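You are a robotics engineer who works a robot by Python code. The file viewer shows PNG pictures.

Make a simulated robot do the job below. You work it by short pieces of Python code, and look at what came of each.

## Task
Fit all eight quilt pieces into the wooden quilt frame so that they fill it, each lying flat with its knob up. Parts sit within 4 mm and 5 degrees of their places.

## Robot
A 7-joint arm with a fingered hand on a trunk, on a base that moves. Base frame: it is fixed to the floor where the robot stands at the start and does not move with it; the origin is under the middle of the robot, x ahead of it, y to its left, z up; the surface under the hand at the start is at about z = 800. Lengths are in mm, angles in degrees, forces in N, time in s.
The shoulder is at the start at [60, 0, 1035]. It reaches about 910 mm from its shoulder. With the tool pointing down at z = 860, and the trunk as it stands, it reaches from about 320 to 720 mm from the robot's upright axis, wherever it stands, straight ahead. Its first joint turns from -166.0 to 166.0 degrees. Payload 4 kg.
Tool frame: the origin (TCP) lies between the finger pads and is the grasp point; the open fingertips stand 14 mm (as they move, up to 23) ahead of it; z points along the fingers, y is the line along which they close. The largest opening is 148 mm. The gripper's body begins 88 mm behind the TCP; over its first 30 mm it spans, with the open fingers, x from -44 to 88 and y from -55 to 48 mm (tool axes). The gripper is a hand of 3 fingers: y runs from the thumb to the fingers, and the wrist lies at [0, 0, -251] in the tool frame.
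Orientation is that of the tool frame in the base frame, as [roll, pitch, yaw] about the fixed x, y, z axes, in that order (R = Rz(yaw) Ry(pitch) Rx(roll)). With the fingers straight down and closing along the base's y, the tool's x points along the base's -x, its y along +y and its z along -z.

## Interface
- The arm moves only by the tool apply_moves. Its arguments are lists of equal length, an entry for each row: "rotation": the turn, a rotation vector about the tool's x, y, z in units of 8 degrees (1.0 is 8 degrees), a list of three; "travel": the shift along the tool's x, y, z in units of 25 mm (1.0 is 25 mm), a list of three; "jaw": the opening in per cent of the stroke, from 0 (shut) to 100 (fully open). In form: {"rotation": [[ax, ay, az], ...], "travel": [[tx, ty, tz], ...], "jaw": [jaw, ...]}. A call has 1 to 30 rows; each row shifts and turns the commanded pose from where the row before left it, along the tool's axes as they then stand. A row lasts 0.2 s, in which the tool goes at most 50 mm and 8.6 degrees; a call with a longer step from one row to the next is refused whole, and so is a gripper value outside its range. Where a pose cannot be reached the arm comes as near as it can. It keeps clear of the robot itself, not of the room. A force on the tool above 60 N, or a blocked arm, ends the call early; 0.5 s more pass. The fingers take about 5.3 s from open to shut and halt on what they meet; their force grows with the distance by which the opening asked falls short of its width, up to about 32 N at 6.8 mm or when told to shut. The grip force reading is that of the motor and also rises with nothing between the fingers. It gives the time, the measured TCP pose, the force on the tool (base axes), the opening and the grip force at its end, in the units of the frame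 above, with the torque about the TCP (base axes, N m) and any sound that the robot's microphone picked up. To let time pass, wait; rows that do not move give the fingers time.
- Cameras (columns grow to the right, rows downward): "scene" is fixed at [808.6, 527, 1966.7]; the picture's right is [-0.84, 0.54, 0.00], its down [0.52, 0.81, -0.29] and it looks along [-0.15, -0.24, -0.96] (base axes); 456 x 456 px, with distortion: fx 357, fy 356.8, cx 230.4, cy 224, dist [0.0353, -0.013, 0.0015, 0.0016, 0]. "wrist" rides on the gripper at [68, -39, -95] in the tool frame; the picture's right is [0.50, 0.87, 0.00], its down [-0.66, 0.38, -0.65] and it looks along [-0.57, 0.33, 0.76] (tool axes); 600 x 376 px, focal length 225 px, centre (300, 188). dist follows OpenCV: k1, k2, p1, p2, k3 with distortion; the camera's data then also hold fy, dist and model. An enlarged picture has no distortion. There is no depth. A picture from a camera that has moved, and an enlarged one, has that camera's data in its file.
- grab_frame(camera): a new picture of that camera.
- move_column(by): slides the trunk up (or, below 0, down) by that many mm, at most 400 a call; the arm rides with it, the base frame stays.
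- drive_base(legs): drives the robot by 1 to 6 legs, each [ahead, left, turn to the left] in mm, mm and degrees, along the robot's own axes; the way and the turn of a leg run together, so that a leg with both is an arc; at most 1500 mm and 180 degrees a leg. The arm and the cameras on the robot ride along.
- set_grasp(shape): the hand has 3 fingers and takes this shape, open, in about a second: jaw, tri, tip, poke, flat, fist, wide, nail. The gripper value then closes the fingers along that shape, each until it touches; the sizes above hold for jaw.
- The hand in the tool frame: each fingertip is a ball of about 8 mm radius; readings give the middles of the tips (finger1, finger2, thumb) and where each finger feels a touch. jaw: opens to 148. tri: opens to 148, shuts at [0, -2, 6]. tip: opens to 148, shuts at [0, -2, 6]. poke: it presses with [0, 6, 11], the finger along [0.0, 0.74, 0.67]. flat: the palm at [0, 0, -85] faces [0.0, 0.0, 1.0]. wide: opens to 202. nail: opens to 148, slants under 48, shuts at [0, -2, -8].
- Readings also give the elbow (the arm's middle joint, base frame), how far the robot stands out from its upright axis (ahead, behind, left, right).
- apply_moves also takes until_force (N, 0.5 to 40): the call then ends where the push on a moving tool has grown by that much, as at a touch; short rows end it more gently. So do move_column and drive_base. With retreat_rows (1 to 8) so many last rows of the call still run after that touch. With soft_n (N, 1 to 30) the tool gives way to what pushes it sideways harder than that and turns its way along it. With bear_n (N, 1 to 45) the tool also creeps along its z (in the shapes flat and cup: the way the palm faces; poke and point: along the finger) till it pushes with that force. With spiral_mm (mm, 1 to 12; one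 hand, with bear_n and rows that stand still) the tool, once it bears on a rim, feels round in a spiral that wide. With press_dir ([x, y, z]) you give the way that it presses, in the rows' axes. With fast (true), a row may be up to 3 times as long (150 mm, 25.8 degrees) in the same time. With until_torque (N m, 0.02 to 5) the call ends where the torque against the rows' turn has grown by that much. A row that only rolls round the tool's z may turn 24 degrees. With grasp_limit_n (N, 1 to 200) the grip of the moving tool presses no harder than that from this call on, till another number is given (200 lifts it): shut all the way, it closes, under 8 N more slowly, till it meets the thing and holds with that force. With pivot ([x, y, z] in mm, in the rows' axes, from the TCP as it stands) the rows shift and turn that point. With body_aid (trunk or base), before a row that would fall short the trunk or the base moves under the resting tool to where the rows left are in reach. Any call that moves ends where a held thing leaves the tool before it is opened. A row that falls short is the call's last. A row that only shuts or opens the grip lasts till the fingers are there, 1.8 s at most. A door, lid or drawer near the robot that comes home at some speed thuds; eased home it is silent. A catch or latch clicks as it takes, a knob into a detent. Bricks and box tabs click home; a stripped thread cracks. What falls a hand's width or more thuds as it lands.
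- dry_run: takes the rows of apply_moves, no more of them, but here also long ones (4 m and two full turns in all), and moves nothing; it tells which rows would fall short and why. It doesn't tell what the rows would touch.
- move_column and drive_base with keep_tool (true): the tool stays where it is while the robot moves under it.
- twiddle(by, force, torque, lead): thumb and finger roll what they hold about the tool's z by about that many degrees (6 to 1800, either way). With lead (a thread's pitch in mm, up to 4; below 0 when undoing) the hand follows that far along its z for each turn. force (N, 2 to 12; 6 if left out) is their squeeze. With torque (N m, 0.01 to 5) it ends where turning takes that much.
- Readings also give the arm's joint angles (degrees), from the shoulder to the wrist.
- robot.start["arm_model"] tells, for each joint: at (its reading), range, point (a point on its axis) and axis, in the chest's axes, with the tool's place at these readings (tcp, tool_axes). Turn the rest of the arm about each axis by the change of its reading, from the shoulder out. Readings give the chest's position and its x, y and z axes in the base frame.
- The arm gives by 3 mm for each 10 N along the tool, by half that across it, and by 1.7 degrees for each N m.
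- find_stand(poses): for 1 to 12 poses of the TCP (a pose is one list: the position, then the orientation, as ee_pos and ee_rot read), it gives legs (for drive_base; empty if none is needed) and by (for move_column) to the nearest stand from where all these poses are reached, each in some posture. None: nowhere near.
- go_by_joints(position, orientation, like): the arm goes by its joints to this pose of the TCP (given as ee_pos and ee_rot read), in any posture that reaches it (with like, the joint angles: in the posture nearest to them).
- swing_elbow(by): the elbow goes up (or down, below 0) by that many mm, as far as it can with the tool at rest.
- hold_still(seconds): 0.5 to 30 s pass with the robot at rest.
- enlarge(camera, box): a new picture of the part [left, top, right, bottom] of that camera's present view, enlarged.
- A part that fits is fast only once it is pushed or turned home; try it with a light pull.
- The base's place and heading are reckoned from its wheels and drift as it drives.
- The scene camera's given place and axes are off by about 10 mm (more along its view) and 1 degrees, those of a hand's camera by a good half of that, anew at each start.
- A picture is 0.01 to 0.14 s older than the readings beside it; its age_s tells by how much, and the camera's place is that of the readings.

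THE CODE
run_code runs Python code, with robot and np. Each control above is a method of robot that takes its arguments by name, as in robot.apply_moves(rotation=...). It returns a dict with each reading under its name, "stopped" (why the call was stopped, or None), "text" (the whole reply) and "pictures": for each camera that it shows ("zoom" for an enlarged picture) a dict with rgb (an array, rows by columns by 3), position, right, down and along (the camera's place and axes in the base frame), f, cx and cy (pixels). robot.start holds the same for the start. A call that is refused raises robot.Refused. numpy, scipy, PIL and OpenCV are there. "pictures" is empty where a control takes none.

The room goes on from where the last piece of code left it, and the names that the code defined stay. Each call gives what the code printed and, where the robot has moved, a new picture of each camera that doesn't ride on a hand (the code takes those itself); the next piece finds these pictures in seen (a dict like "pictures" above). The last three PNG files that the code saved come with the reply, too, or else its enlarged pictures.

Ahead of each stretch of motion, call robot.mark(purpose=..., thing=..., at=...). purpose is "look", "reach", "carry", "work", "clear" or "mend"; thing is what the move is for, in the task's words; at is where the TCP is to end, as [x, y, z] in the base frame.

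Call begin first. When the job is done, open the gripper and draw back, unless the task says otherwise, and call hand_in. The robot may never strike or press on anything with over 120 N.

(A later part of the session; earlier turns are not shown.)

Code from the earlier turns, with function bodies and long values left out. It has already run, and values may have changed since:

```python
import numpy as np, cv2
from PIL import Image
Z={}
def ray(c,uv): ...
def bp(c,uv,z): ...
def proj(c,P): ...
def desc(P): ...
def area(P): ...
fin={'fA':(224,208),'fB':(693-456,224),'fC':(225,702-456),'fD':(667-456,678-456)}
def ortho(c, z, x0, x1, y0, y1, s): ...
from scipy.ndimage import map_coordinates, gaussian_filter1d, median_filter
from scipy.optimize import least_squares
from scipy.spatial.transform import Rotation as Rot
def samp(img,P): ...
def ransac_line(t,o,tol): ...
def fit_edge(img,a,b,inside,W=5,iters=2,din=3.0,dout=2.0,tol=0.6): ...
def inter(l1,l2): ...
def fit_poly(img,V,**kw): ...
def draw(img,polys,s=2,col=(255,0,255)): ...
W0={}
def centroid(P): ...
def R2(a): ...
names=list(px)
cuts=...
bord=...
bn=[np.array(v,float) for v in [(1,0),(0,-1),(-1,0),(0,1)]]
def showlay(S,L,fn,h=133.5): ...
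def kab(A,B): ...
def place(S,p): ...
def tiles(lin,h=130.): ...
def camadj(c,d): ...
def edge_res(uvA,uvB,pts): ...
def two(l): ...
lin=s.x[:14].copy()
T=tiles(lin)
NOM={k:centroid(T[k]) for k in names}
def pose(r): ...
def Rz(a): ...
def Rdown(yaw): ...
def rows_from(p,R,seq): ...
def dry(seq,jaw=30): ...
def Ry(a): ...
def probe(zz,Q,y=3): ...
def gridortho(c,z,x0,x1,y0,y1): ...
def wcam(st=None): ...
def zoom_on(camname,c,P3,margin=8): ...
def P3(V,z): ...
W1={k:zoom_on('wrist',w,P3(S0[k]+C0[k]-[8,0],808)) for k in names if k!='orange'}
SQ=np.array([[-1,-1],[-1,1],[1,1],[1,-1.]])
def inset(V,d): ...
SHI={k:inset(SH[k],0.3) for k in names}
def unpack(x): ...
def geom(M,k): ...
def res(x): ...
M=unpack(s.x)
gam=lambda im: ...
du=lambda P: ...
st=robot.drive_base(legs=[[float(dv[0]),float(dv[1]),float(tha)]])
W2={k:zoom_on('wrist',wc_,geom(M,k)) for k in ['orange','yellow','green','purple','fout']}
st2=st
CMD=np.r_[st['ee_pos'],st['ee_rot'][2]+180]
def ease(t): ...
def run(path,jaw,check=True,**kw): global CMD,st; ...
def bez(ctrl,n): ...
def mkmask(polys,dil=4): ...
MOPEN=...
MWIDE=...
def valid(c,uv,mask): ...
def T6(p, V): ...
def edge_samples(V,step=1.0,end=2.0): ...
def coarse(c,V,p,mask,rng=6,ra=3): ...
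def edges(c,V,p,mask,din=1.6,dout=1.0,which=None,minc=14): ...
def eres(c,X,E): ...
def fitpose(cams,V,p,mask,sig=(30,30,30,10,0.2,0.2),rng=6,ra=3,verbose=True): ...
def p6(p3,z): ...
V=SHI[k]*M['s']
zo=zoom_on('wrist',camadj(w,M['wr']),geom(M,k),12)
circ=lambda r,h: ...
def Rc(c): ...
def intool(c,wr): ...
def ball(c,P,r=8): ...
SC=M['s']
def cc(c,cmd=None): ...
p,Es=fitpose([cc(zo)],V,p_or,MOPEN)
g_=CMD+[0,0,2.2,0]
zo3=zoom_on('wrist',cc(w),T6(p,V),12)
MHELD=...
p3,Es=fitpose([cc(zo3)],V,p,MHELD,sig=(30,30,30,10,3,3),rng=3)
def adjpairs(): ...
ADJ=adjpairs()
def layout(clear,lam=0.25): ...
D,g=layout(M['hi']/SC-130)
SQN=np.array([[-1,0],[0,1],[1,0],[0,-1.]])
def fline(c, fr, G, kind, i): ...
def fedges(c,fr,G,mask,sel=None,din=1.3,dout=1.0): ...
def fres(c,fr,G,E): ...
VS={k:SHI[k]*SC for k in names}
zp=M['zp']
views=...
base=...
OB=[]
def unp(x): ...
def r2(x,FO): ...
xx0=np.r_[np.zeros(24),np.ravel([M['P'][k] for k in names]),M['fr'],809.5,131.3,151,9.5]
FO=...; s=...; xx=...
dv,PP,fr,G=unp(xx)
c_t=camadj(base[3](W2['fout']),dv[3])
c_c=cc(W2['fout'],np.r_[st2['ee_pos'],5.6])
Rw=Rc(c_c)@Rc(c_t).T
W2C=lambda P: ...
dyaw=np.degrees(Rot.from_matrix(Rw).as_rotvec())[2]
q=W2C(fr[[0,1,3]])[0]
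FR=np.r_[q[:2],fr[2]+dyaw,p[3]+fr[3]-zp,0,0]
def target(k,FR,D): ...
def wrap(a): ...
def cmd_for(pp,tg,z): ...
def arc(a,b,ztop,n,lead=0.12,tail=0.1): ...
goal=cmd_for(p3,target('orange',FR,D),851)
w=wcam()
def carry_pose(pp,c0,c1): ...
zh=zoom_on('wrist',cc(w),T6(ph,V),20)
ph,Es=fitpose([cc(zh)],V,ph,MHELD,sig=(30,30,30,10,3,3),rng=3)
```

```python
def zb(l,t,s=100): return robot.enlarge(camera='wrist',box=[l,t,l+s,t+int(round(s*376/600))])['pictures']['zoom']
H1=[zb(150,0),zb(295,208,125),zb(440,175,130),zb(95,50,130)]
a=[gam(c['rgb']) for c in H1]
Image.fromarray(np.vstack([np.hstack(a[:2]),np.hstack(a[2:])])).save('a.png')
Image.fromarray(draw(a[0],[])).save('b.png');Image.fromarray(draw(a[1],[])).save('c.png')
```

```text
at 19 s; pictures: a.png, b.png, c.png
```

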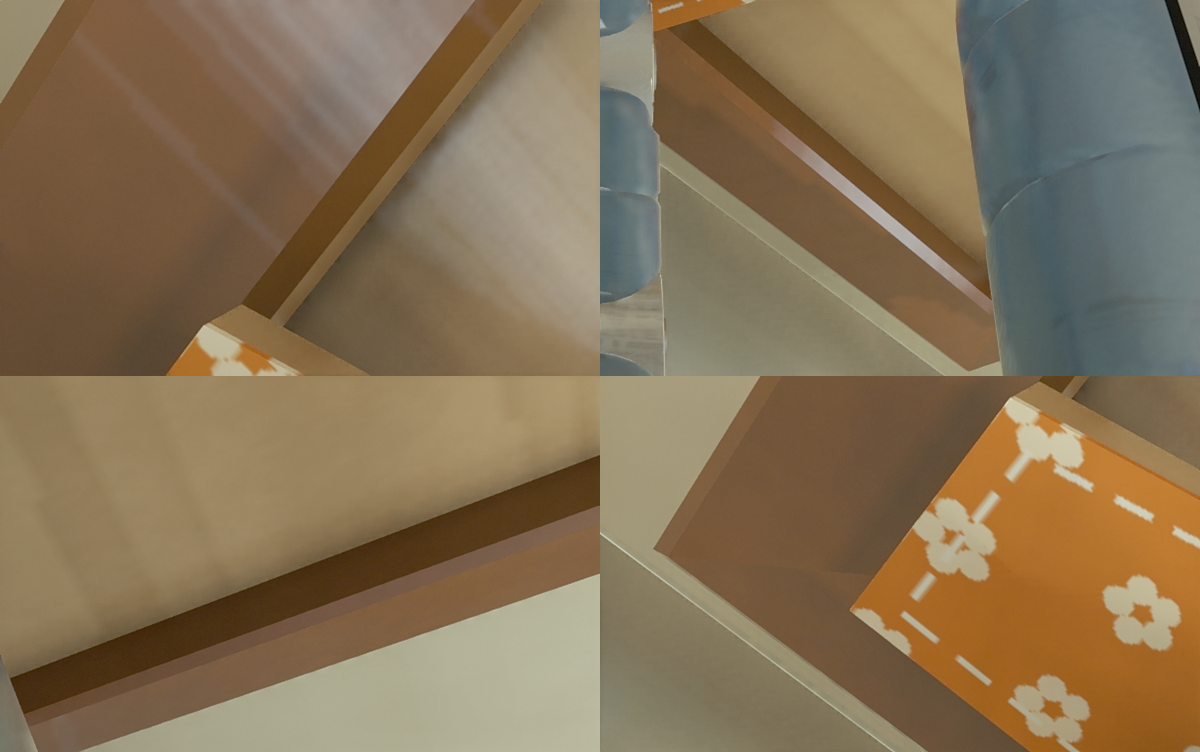

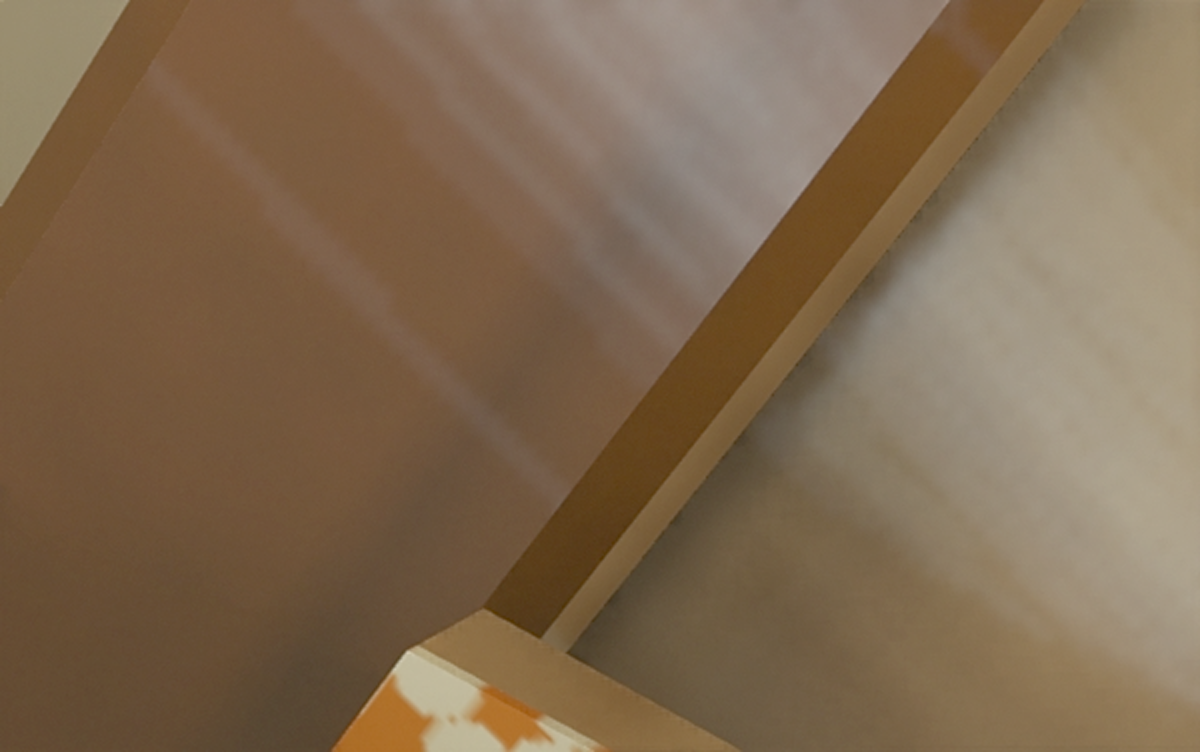

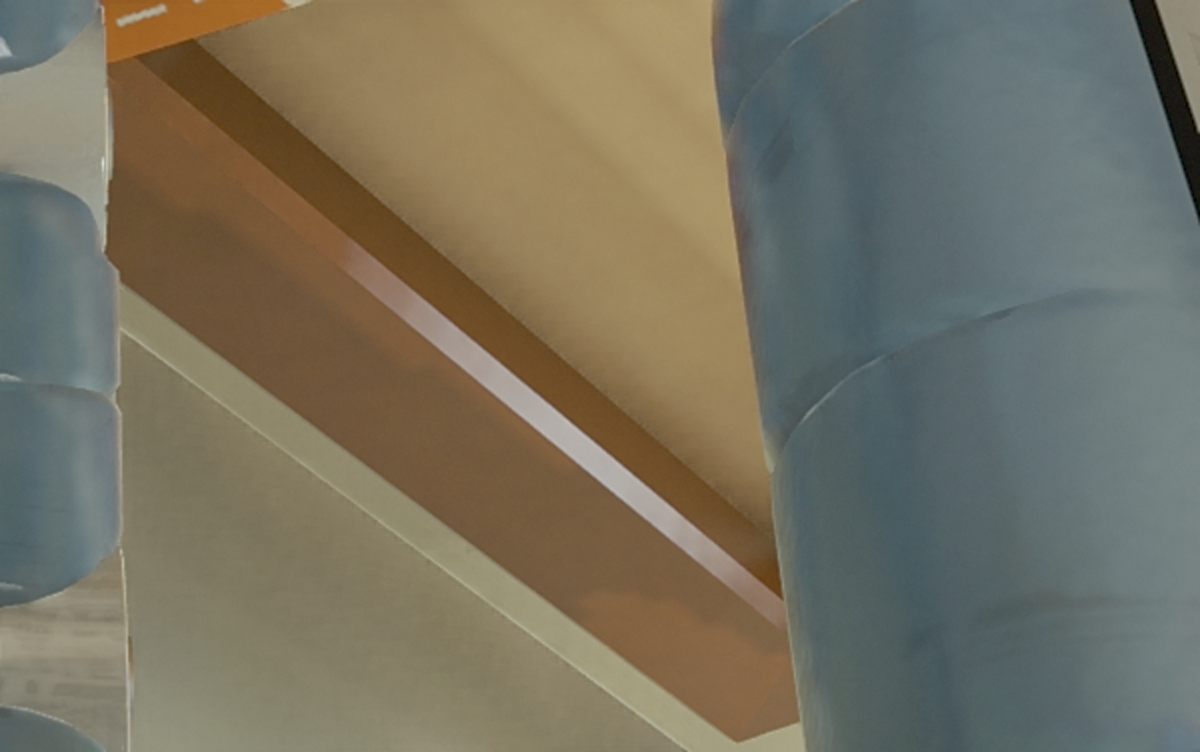

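```python
def refine_line(c,a,b,W=2.0):
    a=np.array(a,float);b=np.array(b,float); L=np.linalg.norm(b-a); e=(b-a)/L; n=np.array([-e[1],e[0]]); out=[]
    for t0,t1 in [(0.05,0.45),(0.55,0.95)]:
        t=np.arange(t0*L,t1*L); s=np.arange(-W-1,W+1.01,0.1)
        I=samp(c['rgb'],a+t[:,None,None]*e+s[None,:,None]*n-0.5)
        g=np.linalg.norm(gaussian_filter1d(I,5,axis=1,order=1,mode='nearest').mean(0),axis=1); g[np.abs(s)>W]=0
        out.append(a+t.mean()*e+s[g.argmax()]*n)
    return np.array(out)
HL=[(0,3,'floor',(1084,2),(569,651)),(0,3,'wtop',(1043,2),(542,636)),(0,3,'itop',(948,2),(486,607)),(0,3,'otop',(189,2),(2,300)),(0,3,'olow',(130,2),(2,205)),
(1,2,'floor',(196,40),(770,540)),(1,2,'wtop',(140,58),(780,601)),(1,2,'itop',(345,270),(783,628)),(1,2,'osil',(122,283),(737,742)),
(2,1,'floor',(24,604),(1196,160)),(2,1,'wtop',(50,676),(1196,262)),(2,1,'itop',(64,700),(1196,290)),(2,1,'osil',(160,750),(1196,396)),
(3,3,'olow',(316,2),(108,346)),(3,2,'osil',(108,346),(650,748))]
HLr=[(H1[j],i,t,refine_line(H1[j],np.array(a)/2,np.array(b)/2)) for j,i,t,a,b in HL]
def prof(c,fr,GG,t,i):
    hi,ho,H,bi,bo,bih=GG
    dn=(R2(-fr[2])@(c['position'][:2]-fr[:2]))@SQN[i]
    if t=='in': t='floor' if dn<hi else 'wtop'
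    if t in('osil','out'): t='olow' if ho-dn<c['position'][2]-fr[3]-H else 'otop'
    return {'floor':(hi,0),'wtop':(hi,H-bih),'itop':(hi+bi,H),'otop':(ho-bo,H),'olow':(ho,H-bo)}[t]
def lres(c,fr,GG,t,i,pts,wt=1):
    l=prof(c,fr,GG,t,i); return eres(c,T6(fr,P3(SQ*l[0],l[1])),[(i,pts,wt)])
def r3(x):
    dv,PP,fr,_=unp(x); GG=x[52:58]; f2=x[58:64]; r=[]
    for c,i,t,pts in HLr: r+=lres(cc(c),f2,GG,t,i,pts)
    for j,c,k,E in OB: r+=eres(camadj(base[j](c),dv[j]),T6(p6(PP[k],zp),VS[k]),E)
    for j,c,E in FO:
        c_=camadj(base[j](c),dv[j])
        for kind,e in E: r+=lres(c_,fr,GG,kind,*e)
    return np.r_[np.array(r)/0.25,(x[:24])/20,(x[24:48]-xx0[24:48])/3,f2[4:]/0.3]
s=least_squares(r3,np.r_[xx[:52],129.9,151.3,10.5,2.5,1.5,2.5,FR],loss='soft_l1',max_nfev=20)
print(s.x[48:]); print(np.sqrt(np.diag(np.linalg.inv(s.jac.T@s.jac)))[52:]); print(s.fun[:30]*.25)
x3=s.x.copy()
s2=least_squares(lambda x:np.r_[np.concatenate([lres(cc(c),x[6:],x[:6],t,i,pts) for c,i,t,pts in HLr])/.25,x[10:]/0.3,(x[1]-x3[53])/0.05],x3[52:]); print(s2.x,s2.fun*.25)
```

```text
[775.21 271.14   6.2  809.97 129.78 151.36  10.56   1.97   1.98   2.06 773.24 274.79   6.18 810.16   0.22  -0.37]
[0.05 0.06 0.1  0.03 0.02 0.18 0.27 0.13 0.06 0.17 0.14 0.22]
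[ 0.44  0.4  -0.01 -0.23  0.23 -0.06 -0.16 -0.06 -0.09 -0.09 -0.44 -0.23 -1.73 -1.23 -1.74 -1.31  1.14  1.05  2.83  0.79  1.1  -1.08  1.37 -0.84  1.71 -0.22
  0.24  0.25  0.02  0.17]
[129.79 151.36  10.89   2.     1.97   1.96 773.96 275.07   6.04 810.12  -0.05   0.13] [ 0.05  0.4  -0.2  -0.07  0.15  0.15 -0.19 -0.09 -0.14 -0.15 -0.35 -0.1  -0.29  0.05 -0.67 -0.33  0.82  0.66 -0.15  0.23 -0.09  0.31 -0.33 -0.01 -0.2   0.17
  0.14  0.14  0.09  0.19 -0.04  0.11 -0.  ]
at 19 s; pictures: none, as the robot has not moved
```

```python
import time
GG=np.array([129.8,151.36,10.8,2.0,2.0,2.0]); FR=s2.x[6:].copy()
f_=least_squares(lambda h:proj(cc(H1[0]),T6(ph,np.r_[V[1],-h][None]))[0]-np.array([485,608])/2,[8.]); print('thickness',f_.x,f_.fun)
TH=8.0
def wtiles():
    return [robot.enlarge(camera='wrist',box=[l,t,l+200,t+125])['pictures']['zoom'] for t in (0,125,250) for l in (0,200,400)]
def occmask(c0,mask,plist,grow=0.8):
    m=mask.copy()
    for k,pp in plist:
        Vg=inset(VS[k],-grow)
        for X in (np.vstack([P3(Vg,0),P3(Vg,-TH)]),np.vstack([circ(10,0),circ(10,18)])):
            X=T6(pp,X); 
            X=np.vstack([X+(np.roll(X,-1,0)-X)*t for t in np.linspace(0,1,12)]); X=X[(X-c0['position'])@c0['along']>25]
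            if len(X)<3: continue
            cv2.fillConvexPoly(m,cv2.convexHull(np.round(proj(c0,X)*2).astype(np.int32)),1)
    return m
def frame_segments(cams,fr,mask,R=3.0):
    segs=[]
    for c in cams:
        g=c.setdefault('f32',c['rgb'].astype(np.float32)**0.7)
        cp=R2(-fr[2])@(c['position'][:2]-fr[:2]); hz=c['position'][2]-fr[3]-GG[2]
        for i in range(4):
            dn=cp@SQN[i]; ty=[]
            if dn<GG[0]-25: ty.append('floor')
            if dn-GG[0]<0.5*hz: ty.append('wtop')
            if abs(dn-GG[0]-0.8*hz)>0.25*hz: ty.append('itop')
            if GG[1]-dn<hz: ty.append('olow')
            if GG[1]-dn>=hz or GG[1]-dn<0.5*hz: ty.append('otop')
            for t in ty:
                l=prof(c,fr,GG,t,i); X=T6(fr,P3(SQ*l[0],l[1])); A,B=X[i],X[(i+1)%4]
                u=np.linspace(0.015,0.985,480); Q=A+u[:,None]*(B-A); uv=proj(c,Q); fro=(Q-c['position'])@c['along']>25
                ok=fro&valid(c,uv,mask)
                if ok.sum()<14: continue
                e=uv[ok][-1]-uv[ok][0]; e/=np.linalg.norm(e); n=np.array([-e[1],e[0]])
                ok&=valid(c,uv+5*n,mask)&valid(c,uv-5*n,mask)
                idx=np.nonzero(ok)[0]
                if len(idx)<14: continue
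                for ch in np.array_split(idx,max(1,len(idx)//45)):
                    dist=np.linalg.norm(Q[ch].mean(0)-c['position']); Wp=max(4,R*c['f']/dist*1.3); s=np.arange(-Wp,Wp,0.2)
                    P=(uv[ch][:,None]+s[None,:,None]*n-0.5).astype(np.float32)
                    I=cv2.remap(g,P[...,0],P[...,1],cv2.INTER_LINEAR,borderMode=cv2.BORDER_REPLICATE)
                    gr=np.linalg.norm(np.median(gaussian_filter1d(I,4,axis=1,order=1,mode='nearest'),0),axis=1)*5
                    segs.append(dict(c=c,i=i,t=t,uv=uv[ch].mean(0),n=n,s=s,g=gr,loc=(P3(SQ*l[0],l[1])[i]*(1-u[ch].mean())+P3(SQ*l[0],l[1])[(i+1)%4]*u[ch].mean())))
    return segs
def seg_off(segs,fr):
    X=T6(fr,np.array([s['loc'] for s in segs]))
    return np.array([(proj(s['c'],x)[0]-s['uv'])@s['n'] for s,x in zip(segs,X)])
def fit_frame(cams,fr0,mask,rng=3.0,sig=(5,5,0.6,1.0,0.15,0.15)):
    fr=np.array(fr0,float); segs=frame_segments(cams,fr,mask,rng+2)
    J=np.array([(seg_off(segs,fr+0.1*np.eye(6)[j])-seg_off(segs,fr))/0.1 for j in range(4)])
    gx=np.arange(-rng,rng+.01,0.3); Gd=np.stack(np.meshgrid(gx,gx,np.arange(-0.75,0.76,0.15),np.arange(-2,2.1,0.4)),-1).reshape(-1,4); O=Gd@J
    sc=sum(np.interp(O[:,j],s['s'],gaussian_filter1d(np.sqrt(s['g']),4),0,0) for j,s in enumerate(segs)); fr[:4]+=Gd[sc.argmax()]
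    for Wn in (3,2,1.5):
        segs=frame_segments(cams,fr,mask,0.5); use=[];ob=[]
        for s in segs:
            g=np.where(np.abs(s['s'])<Wn,s['g'],0); j=g.argmax()
            if g[j]>0.35 and g[j]>=s['g'][max(j-4,0):j+5].max(): use.append(s);ob.append(s['s'][j])
        f_=least_squares(lambda q:np.r_[(seg_off(use,q)-ob)/0.3,(q-np.r_[fr0[:4],0,0])/sig],fr,loss='soft_l1'); fr=f_.x
    print('frame',fr,'n',len(use),'of',len(segs),'sides',[sum(s['i']==i for s in use) for i in range(4)],'rms %.2f'%(np.std(f_.fun[:-6])*.3),'sd',np.sqrt(np.diag(np.linalg.inv(f_.jac.T@f_.jac))))
    return fr,use
def inframe(pp,fr):
    q=Rot.from_rotvec(np.radians([fr[4],fr[5],0])).inv().apply(pp[[0,1,3]]-fr[[0,1,3]]); return np.r_[R2(-fr[2])@q[:2],wrap(pp[2]-fr[2]),q[2]]
def fromframe(l,fr,h):
    q=T6(fr,np.r_[l[:2],h][None])[0]; return np.r_[q[:2],fr[2]+l[2],q[2],fr[4:]]
t0=time.time(); TL=[cc(c) for c in wtiles()]; print(time.time()-t0)
m_=occmask(cc(w),MHELD,[('orange',ph)])
f1,use=fit_frame(TL,np.r_[772.51,273.29,6.23,810,0,0],m_); print(FR,time.time()-t0)
for f_ in (FR,f1): print(inframe(ph,f_)-np.r_[NOM['orange']*SC,0,0])
```

```text
thickness [8.23] [-0.55 -1.05]
4.490880727767944
frame [773.9  275.06   6.06 810.16  -0.02   0.07] n 38 of 38 sides [0, 17, 17, 4] rms 0.23 sd [0.08 0.07 0.03 0.05 0.04 0.04]
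[773.96 275.07   6.04 810.12  -0.05   0.13] 4.835485458374023
[-0.6  -1.96  0.54 24.71]
[-0.53 -1.97  0.52 24.58]
at 19 s; pictures: 154_zoom.png, 155_zoom.png, 156_zoom.png
```

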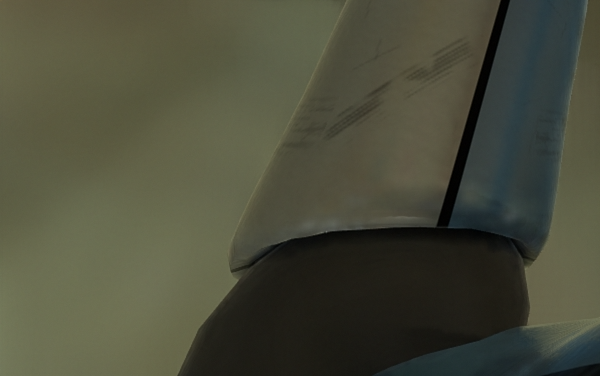

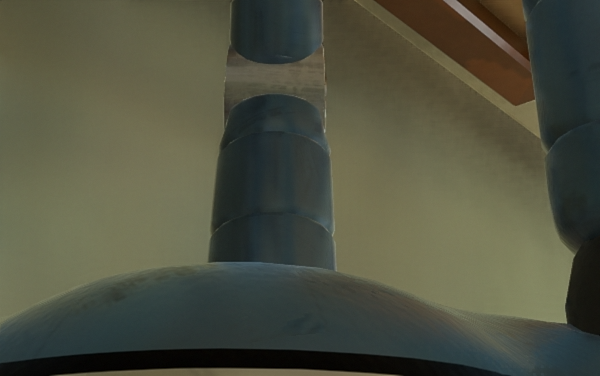

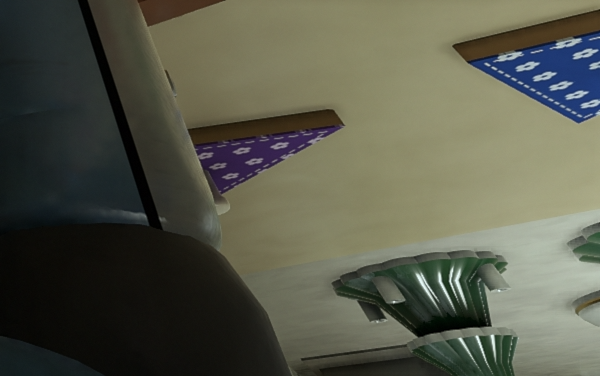

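```python
FR=f1; PL={}
def goal_for(k,d,h):
    tg=fromframe(np.r_[NOM[k]*SC+d[:2],d[2] if len(d)>2 else 0],FR,h); return cmd_for(ph,tg,CMD[2]+tg[3]-ph[3])
def move_held(path,**kw):
    global ph,CMD
    c0=CMD.copy(); e0=np.array(st['ee_pos']); run(path,0,**kw)
    if st['stopped']: CMD[:3]=c0[:3]+np.array(st['ee_pos'])-e0
    ph=carry_pose(ph,c0,CMD)
def measure(k,rng=3.0,prng=2.0,others=True):
    global w,ph,FR,TL,ML
    w=wcam(); c0=cc(w); TL=[cc(c) for c in wtiles()]
    zh=cc(zoom_on('wrist',c0,T6(ph,VS[k]),12))
    ph,Es=fitpose([zh],VS[k],ph,MHELD,sig=(3,3,3,1,2,2),rng=prng,ra=1.5)
    ph,Es=fitpose(TL,VS[k],ph,MHELD,sig=(3,3,3,1,2,2),rng=0)
    pl=[(q,fromframe(PL[q],FR,TH)) for q in PL]
    FR,use=fit_frame(TL,FR,occmask(c0,MHELD,[(k,ph)]+pl,0.3),rng)
    pl=[(q,fromframe(PL[q],FR,TH)) for q in PL]
    if PL: FR,use=fit_frame(TL,FR,occmask(c0,MHELD,[(k,ph)]+pl,0.3),0.6)
    print('HELD',k,inframe(ph,FR)-np.r_[NOM[k]*SC,0,0],'tilt',ph[4:]-FR[4:])
    ML={}; m1=occmask(c0,MHELD,[(k,ph)])
    if others:
        for q,pp in pl:
            try:
                pq,E=fitpose(TL,VS[q],pp,m1,sig=(1,1,1,.05,.02,.02),rng=0,verbose=False); ML[q]=inframe(pq,FR)
                print('   ',q,ML[q]-np.r_[NOM[q]*SC,0,0],'was',PL[q]-np.r_[NOM[q]*SC,0],sorted(set(e[0] for x in E for e in x)))
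            except Exception as e: print('   ',q,'n/a',e)
    dn=lambda X:np.vstack([a+(b-a)*np.linspace(0,1,20)[:,None] for a,b in zip(X,np.roll(X,-1,0))])
    pf=lambda X:proj(c0,X[(X-c0['position'])@c0['along']>15])-0.5
    im=draw(gam(w['rgb']),[pf(dn(T6(ph,VS[k])))]+[u for u in [pf(dn(T6(pp,VS[q]))) for q,pp in pl] if len(u)>2])
    for s_ in use:
        u=proj(c0,T6(FR,s_['loc'][None]))[0]*2; cv2.circle(im,(int(u[0]),int(u[1])),2,(0,255,255),-1)
    Image.fromarray(im).save('w.png')
g=goal_for('orange',np.array([0,0.]),11.0); print(g-CMD)
move_held(bez([CMD,np.r_[g[:2],CMD[2]-1,g[3]],g+[0,0,10,0],g+[0,0,6,0],g],6),until_force=5)
measure('orange',1.5)
```

```text
[  0.31   2.   -13.59  -0.52]
cmd [878.09 229.99 837.41  25.93] | at [875.8, 228.2, 837.1] [180.0, -0.3, -154.2] F [-0.7, 0.8, -0.3] open 10.7 grip 12.4 stopped None
pose [877.43 229.1    6.45 821.01  -0.42  -0.54] edges [[0, 1, 2, 3]] rms px 0.13 max 0.22
pose [877.4  229.1    6.5  821.03  -0.35  -0.54] edges [[0, 3], [1], [], [3], [1, 2, 3], [], [], [], []] rms px 0.16 max 0.37
frame [774.   275.76   6.11 810.36  -0.05  -0.  ] n 41 of 41 sides [0, 14, 21, 6] rms 0.26 sd [0.07 0.06 0.03 0.06 0.03 0.04]
HELD orange [-0.27 -0.91  0.39 10.62] tilt [-0.29 -0.53]
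at 21 s; pictures: scene, w.png
```

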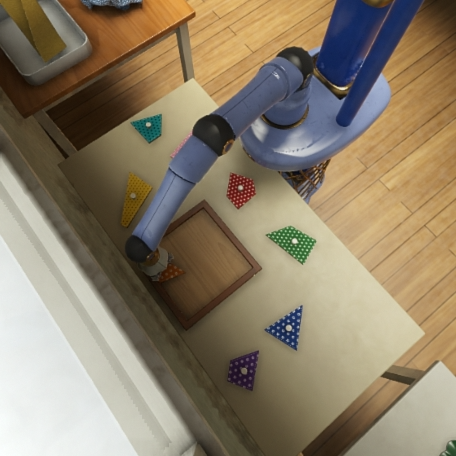

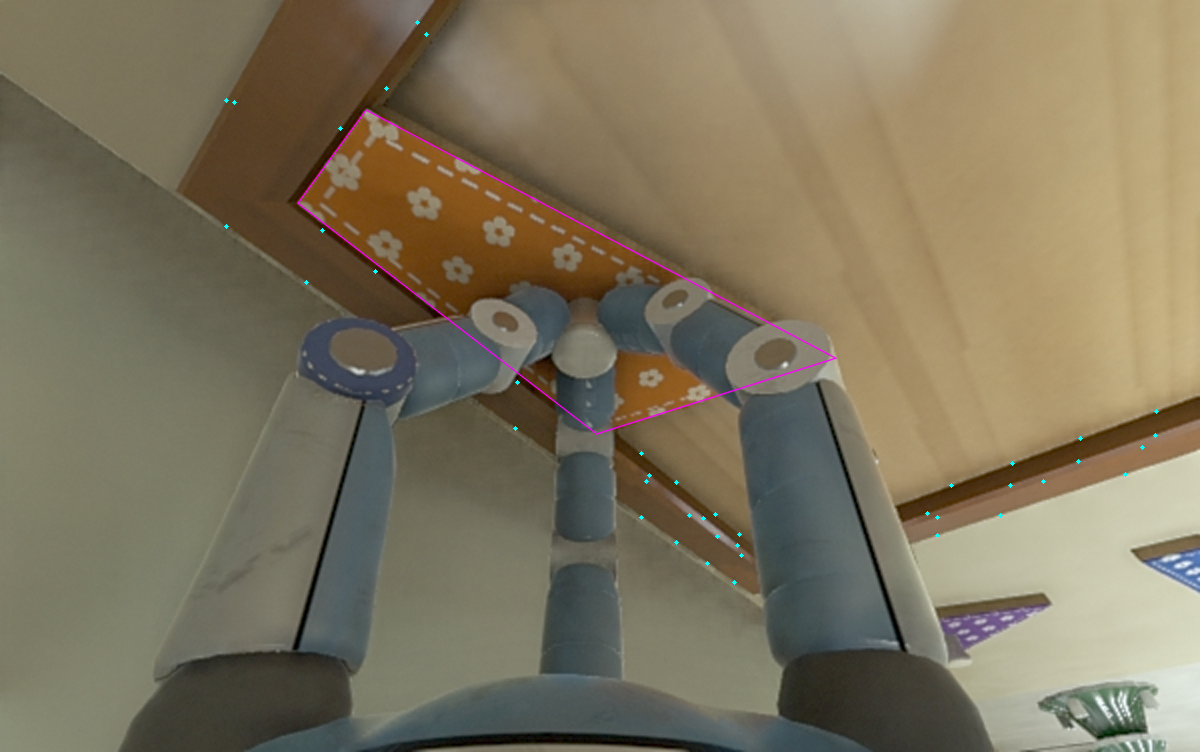

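```python
g=goal_for('orange',np.array([1.1,-0.9,-0.1]),8.3); print(g-CMD)
move_held([g+[0,0,1,0],g])
measure('orange',1.5)
zc=zoom_on('wrist',cc(w),T6(ph,V[:2]),14); Image.fromarray(draw(gam(zc['rgb']),[])).save('a.png')
```

```text
[ 1.36  0.14 -2.32 -0.49]
cmd [879.45 230.14 835.09  25.45] | at [878.0, 229.1, 835.9] [-180.0, -0.3, -154.7] F [-0.8, 0.3, 0.5] open 10.7 grip 12.0 stopped None
pose [878.63 229.15   6.53 818.72  -0.05  -0.38] edges [[0, 1, 2, 3]] rms px 0.11 max 0.18
pose [878.64 229.13   6.62 818.73   0.1   -0.39] edges [[0, 3], [1], [], [3], [1, 2, 3], [], [], [], []] rms px 0.16 max 0.43
frame [774.05 275.51   6.2  809.54  -0.02  -0.03] n 38 of 38 sides [0, 13, 19, 6] rms 0.27 sd [0.08 0.06 0.03 0.06 0.03 0.04]
HELD orange [ 0.87 -0.89  0.42  9.12] tilt [ 0.11 -0.36]
at 21 s; pictures: scene, w.png, a.png
```

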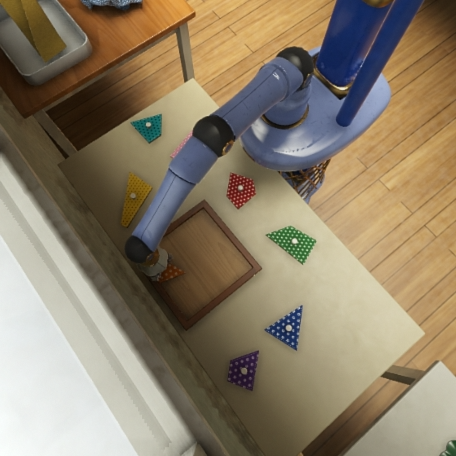

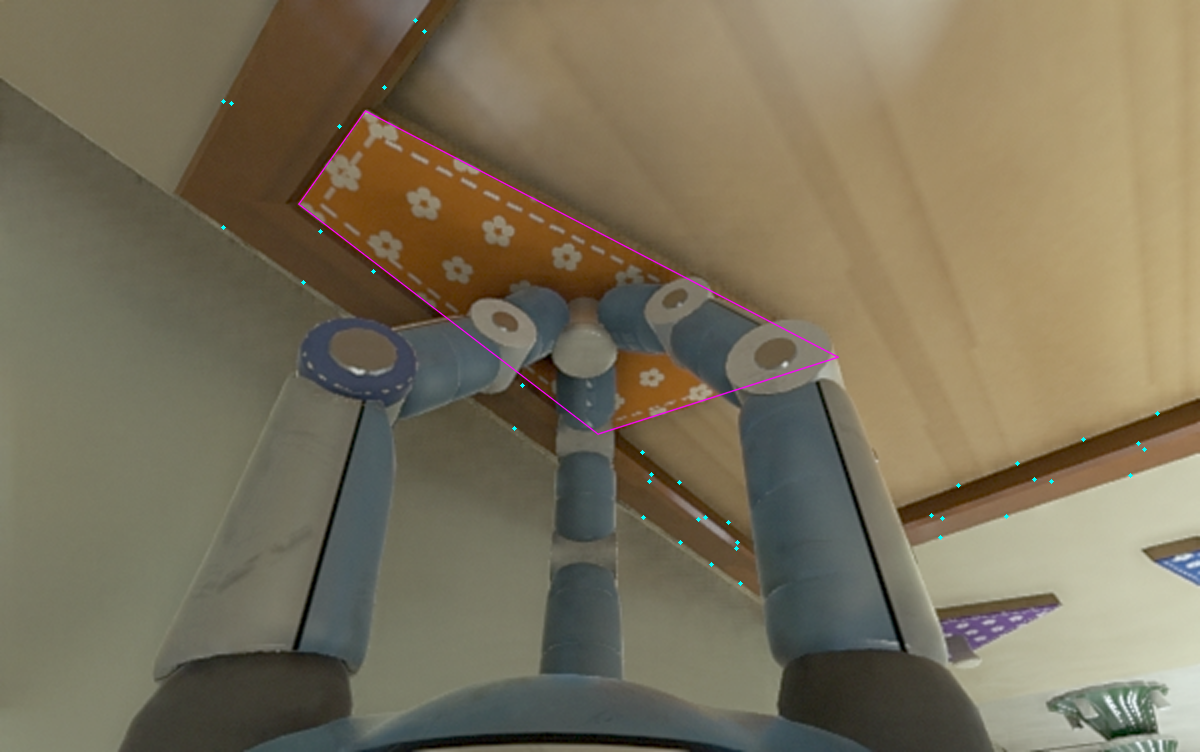

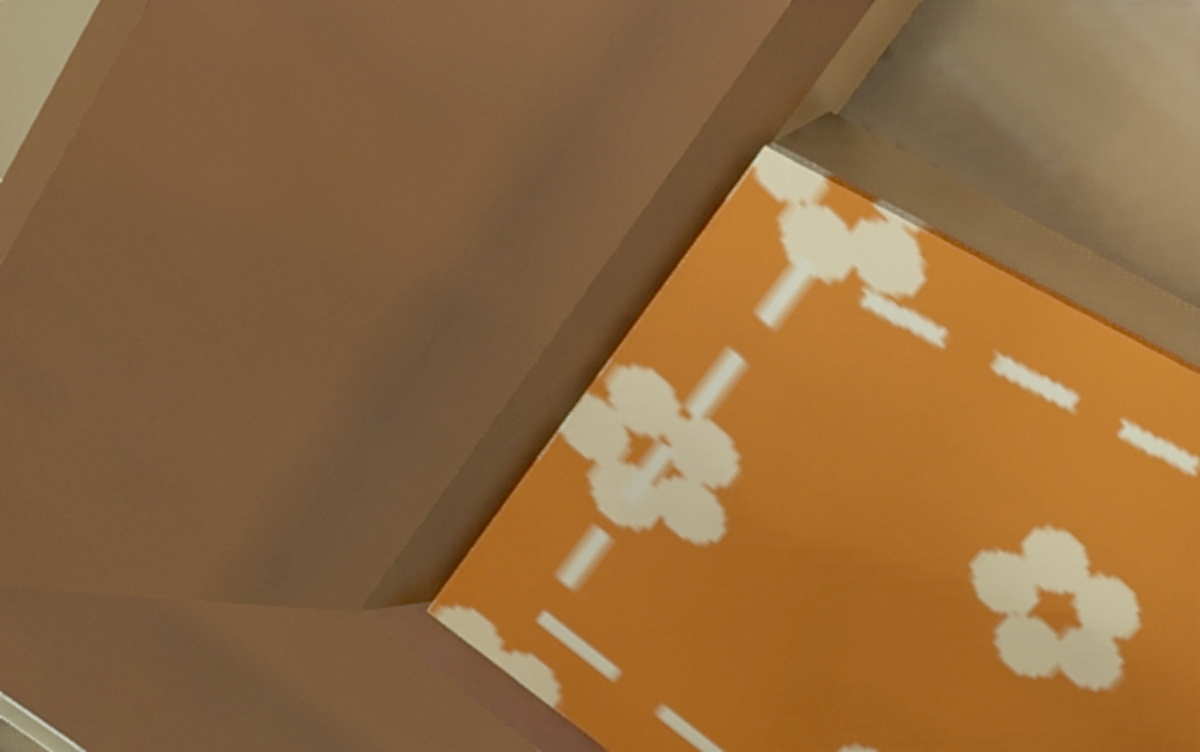

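```python
TH=9.0
SAVE=[('orange',[cc(zo,np.array([867.69,-235.04,870,-55]))],p,MOPEN)]
robot.mark(purpose='clear',thing='orange quilt piece',at=(CMD[:3]+[0,0,50]).tolist())
g=CMD+[0,0,0.8,0]
run([g,g],[14,28])
w=wcam(); zh=cc(zoom_on('wrist',cc(w),T6(ph,V),12)); pr,_=fitpose([zh],V,ph,MOPEN,sig=(3,3,3,1,.2,.2),rng=2); print(inframe(pr,FR)-np.r_[NOM['orange']*SC,0,0])
PL['orange']=np.r_[NOM['orange']*SC+[0.85,-0.85],0.1]
OFFB=p[:2]-PP['orange'][:2]
goal=np.r_[PP['teal'][:2]+OFFB,865,-70]
robot.mark(purpose='reach',thing='teal quilt piece',at=[goal[0],goal[1],825])
run(arc(CMD,goal,890,20),28)
def look_pick(k,guess):
    global w,pk
    w=wcam(); z_=cc(zoom_on('wrist',cc(w),T6(guess,VS[k]),16))
    pk,_=fitpose([z_],VS[k],guess,MOPEN); SAVE.append((k,[z_],pk,MOPEN))
    Image.fromarray(draw(gam(z_['rgb']),[proj(z_,T6(pk,X))-0.5 for X in (VS[k],circ(9,16))])).save('a.png'); print('guess',guess)
look_pick('teal',np.r_[goal[:2],PP['teal'][2],807,0,0])
```

```text
cmd [879.45 230.14 835.89  25.45] | at [878.0, 229.1, 836.2] [-180.0, -0.3, -154.8] F [0.2, -0.1, 1.2] open 41.0 grip 0.0 stopped None
pose [878.35 229.4    6.37 819.38   0.12  -0.21] edges [[0, 1, 2, 3]] rms px 0.19 max 0.37
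[ 0.61 -0.59  0.18  9.77]
Traceback (most recent call last):
  File "code33", line 12, in <module>
    run(arc(CMD,goal,890,20),28)
    ~~~^^^^^^^^^^^^^^^^^^^^^^^^^
  File "code20", line 11, in run
    st=robot.apply_moves(rotation=rot,travel=tr,jaw=jw,**kw)
Refused: row 9 steps farther than a row can; nothing moved
at 23 s; pictures: scene, 189_zoom.png
```

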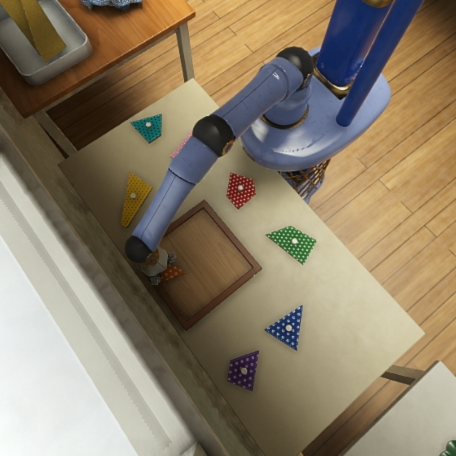

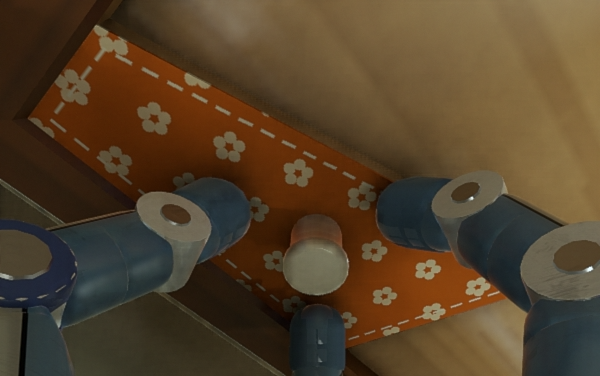

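```python
def arcn(a,b,ztop,mm=44,deg=8.0,n0=14):
    for n in range(n0,31):
        P=np.array([a]+arc(a,b,ztop,n)); d=np.diff(P,axis=0)
        if np.linalg.norm(d[:,:3],axis=1).max()<mm and np.abs(d[:,3]).max()<deg: break
    return list(P[1:])
run(arcn(CMD,goal,890),28)
def look_pick(k,guess):
    global w,pk
    w=wcam(); z_=cc(zoom_on('wrist',cc(w),T6(guess,VS[k]),16))
    pk,_=fitpose([z_],VS[k],guess,MOPEN); SAVE.append((k,[z_],pk,MOPEN))
    Image.fromarray(draw(gam(z_['rgb']),[proj(z_,T6(pk,X))-0.5 for X in (VS[k],circ(9,16))])).save('a.png'); print('guess',guess)
look_pick('teal',np.r_[goal[:2],PP['teal'][2],807,0,0])
zc=zoom_on('wrist',cc(w),T6(pk,VS['teal'][2:3]),14); Image.fromarray(draw(gam(zc['rgb']),[proj(cc(zc),T6(pk,VS['teal']))-0.5])).save('b.png')
zs_=robot.enlarge(camera='scene',box=[125,205,201,281])['pictures']['zoom']; Image.fromarray(draw(gam(zs_['rgb']),[])).save('c.png')
```

```text
cmd [ 662.11 -244.29  865.    -70.  ] | at [661.3, -244.3, 864.1] [-179.7, -0.2, 109.9] F [-1.0, 0.3, -0.9] open 41.6 grip 0.0 stopped None
pose [ 660.85 -244.45  255.65  807.3     0.03   -0.03] edges [[0, 1, 2, 3]] rms px 0.05 max 0.07
guess [ 662.11 -244.29  255.7   807.      0.      0.  ]
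at 28 s; pictures: scene, a.png, b.png, c.png
```

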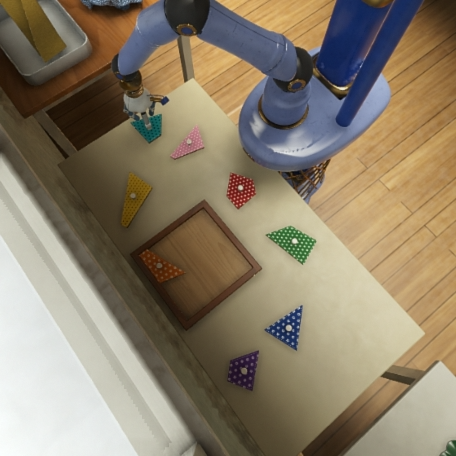

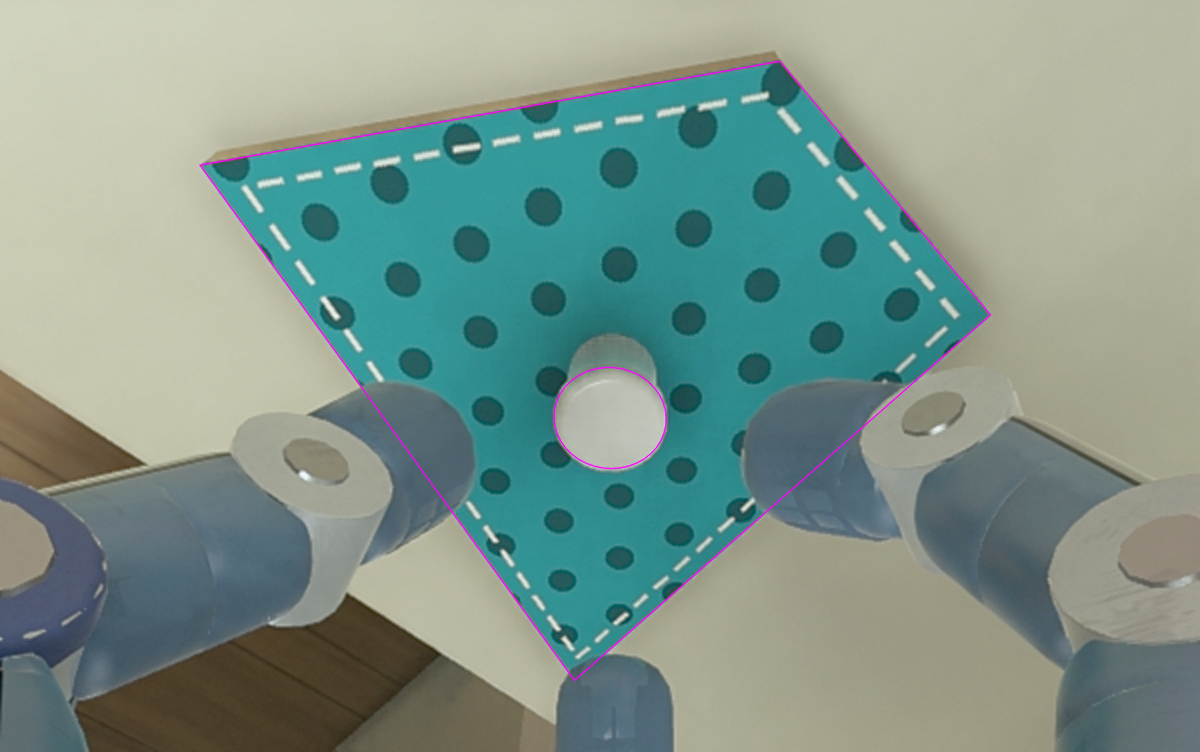

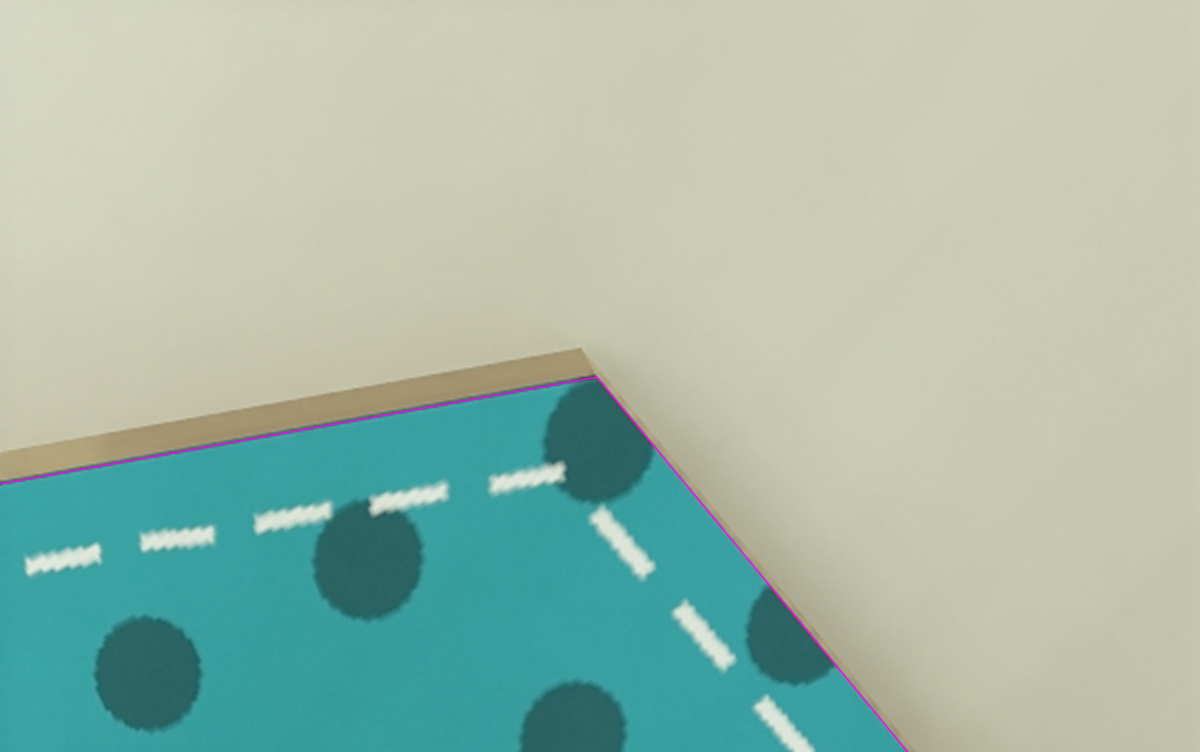

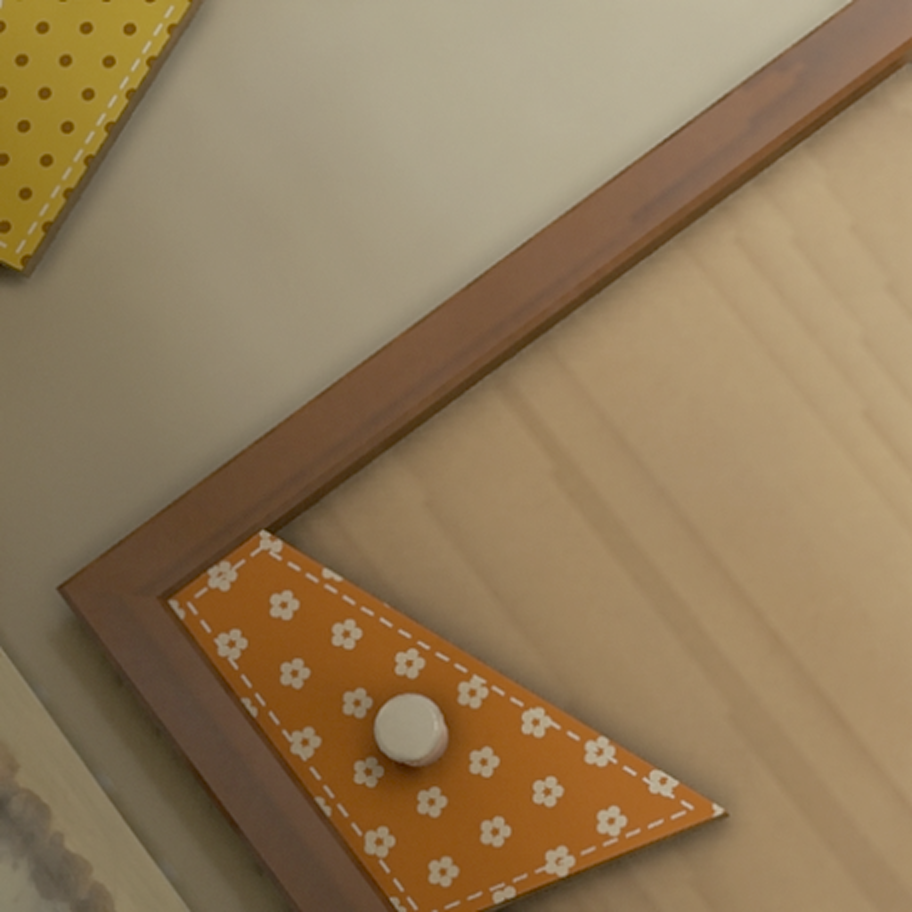

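```python
def eresP(c,X,E,fab=0.9,bias=0.):
    r=[]
    for e in E:
        i=e[0]; d=X[(i+1)%len(X)]-X[i]; facing=(c['position'][:2]-X[i,:2])@np.array([-d[1],d[0]])>0
        r+=[v+bias*e[2] for v in eres(c,X-[0,0,fab*facing],[e])]
    return r
CB=[(j,base[j](c),k,E) for j,c,k,E in OB]; FB=[(j,base[j](c),E) for j,c,E in FO]
SV=[(k,cs_[0],edges(cs_[0],VS[k],pp,m,1.4,1.0),pp) for k,cs_,pp,m in SAVE]
def r4(x):
    dv,PP,fr,_=unp(x); G_=np.r_[x[52:55],2,2,2]; T_=tiles(x[55:69]); ins,fab,bias=x[69:72]; r=[]
    V_={k:inset((T_[k]-centroid(T_[k]))*SC,ins) for k in names}
    for j,c,k,E in CB: r+=eresP(camadj(c,dv[j]),T6(p6(PP[k],zp),V_[k]),E,fab,bias)
    for j,(k,c,E,pp) in enumerate(SV): r+=eresP(c,T6(x[72+6*j:78+6*j],V_[k]),E,fab,bias)+list(x[76+6*j:78+6*j])
    for j,c,E in FB:
        c_=camadj(c,dv[j])
        for kind,e in E: r+=lres(c_,fr,G_,kind,*e)
    return np.r_[np.array(r)/0.15,x[:24]/20,(x[24:48]-xx0[24:48])/3]
t0=time.time()
s=least_squares(r4,np.r_[x3[:55],lin,0.3,0.9,0,np.ravel([v[3] for v in SV])],loss='soft_l1',max_nfev=14,x_scale='jac'); x4=s.x
sd=np.sqrt(np.diag(np.linalg.inv(s.jac.T@s.jac))); print(time.time()-t0,np.std(s.fun[:-48])*.15); print(x4[48:55],sd[48:55]); print(x4[69:72],sd[69:72]); print(x4[55:69]-lin); print(x4[72:])
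```

```text
7.956608057022095 0.13299288785386154
[775.12 270.99   6.2  809.82 129.68 151.23  10.6 ] [1.13 1.14 0.17 0.08 0.1  0.12 0.08]
[ 0.35  0.16 -0.08] [0.05 0.06 0.08]
[-0.    0.01  0.    0.04  0.    0.05 -0.   -0.08 -0.   -0.11 -0.   -0.01  0.    0.11]
[ 865.17 -233.13  -75.14  807.13   -0.06   -0.03  660.74 -244.31  255.65  807.74    0.01    0.03]
at 28 s; pictures: none, as the robot has not moved
```

```python
KO=np.array([-0.87,-0.47])
def grasp(k):
    global ph,w
    g=np.r_[pk[:2]-R2(CMD[3])@KO,pk[3]+17.8,CMD[3]]
    robot.mark(purpose='reach',thing=k+' quilt piece',at=g[:3].tolist())
    run(bez([CMD,g+[0,0,22,0],g],5)+[g,g],[28,28,28,26,23,0,0],grasp_limit_n=12)
    print(st.get('touch'),st['fingertips'])
    w=wcam(); z_=cc(zoom_on('wrist',cc(w),T6(pk,VS[k]),14))
    ph,_=fitpose([z_],VS[k],pk+[0,0,0,1,0,0],MHELD,sig=(30,30,30,10,3,3),rng=3); print('rel',ph[[0,1,3]]-CMD[:3])
    Image.fromarray(draw(gam(z_['rgb']),[proj(z_,T6(ph,VS[k]))-0.5])).save('a.png')
    assert 7<st['opening']<18 and st['gripper_force']>5 and not st['stopped']
def carry(k,d,h=24):
    g=goal_for(k,np.array(d,float),h)
    robot.mark(purpose='carry',thing=k+' quilt piece',at=goal_for(k,np.zeros(2),TH)[:3].tolist())
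    move_held(arcn(CMD,g,885,mm=40,deg=7.5))
grasp('teal')
carry('teal',[-2,2.5])
measure('teal',4.0)
```

```text
cmd [ 661.59 -245.1   825.1   -70.  ] | at [660.0, -245.8, 826.0] [-179.7, -0.2, 109.9] F [0.1, -0.7, 0.4] open 10.4 grip 8.7 stopped None
[[7.4, 3.6, 5.3], [-6.7, 3.9, 5.3], [-0.1, -7.0, 4.1]] [[11.3, 7.0, 6.2], [-10.8, 5.4, 5.4], [0.2, -13.0, 6.1]]
pose [ 661.39 -245.21  254.77  808.47   -0.23    0.2 ] edges [[0, 1, 2, 3]] rms px 0.05 max 0.10
rel [ -0.2   -0.11 -16.64]
cmd [855.09 330.22 850.2   41.42] | at [853.7, 330.0, 852.2] [179.9, 0.0, -138.6] F [-0.5, -0.2, 0.3] open 10.0 grip 10.1 stopped None
pose [855.56 329.89 368.19 833.63   0.23  -1.39] edges [[0, 1, 2, 3]] rms px 0.06 max 0.10
pose [855.5  329.87 368.18 833.62   0.26  -1.42] edges [[1], [1, 2], [], [], [0, 2, 3], [], [], [], []] rms px 0.08 max 0.14
frame [773.99 275.91   6.33 809.42   0.11   0.04] n 30 of 30 sides [0, 24, 6, 0] rms 0.25 sd [0.45 0.46 0.09 0.49 0.1  0.09]
frame [774.11 275.94   6.36 809.37   0.13   0.08] n 30 of 30 sides [0, 24, 6, 0] rms 0.22 sd [0.45 0.44 0.09 0.49 0.1  0.09]
HELD teal [-1.8   1.66  1.82 24.25] tilt [ 0.13 -1.5 ]
    orange [ 0.53 -1.51  0.14  9.21] was [ 0.85 -0.85  0.1 ] [1, 2, 3]
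at 37 s; pictures: scene, a.png, w.png
```

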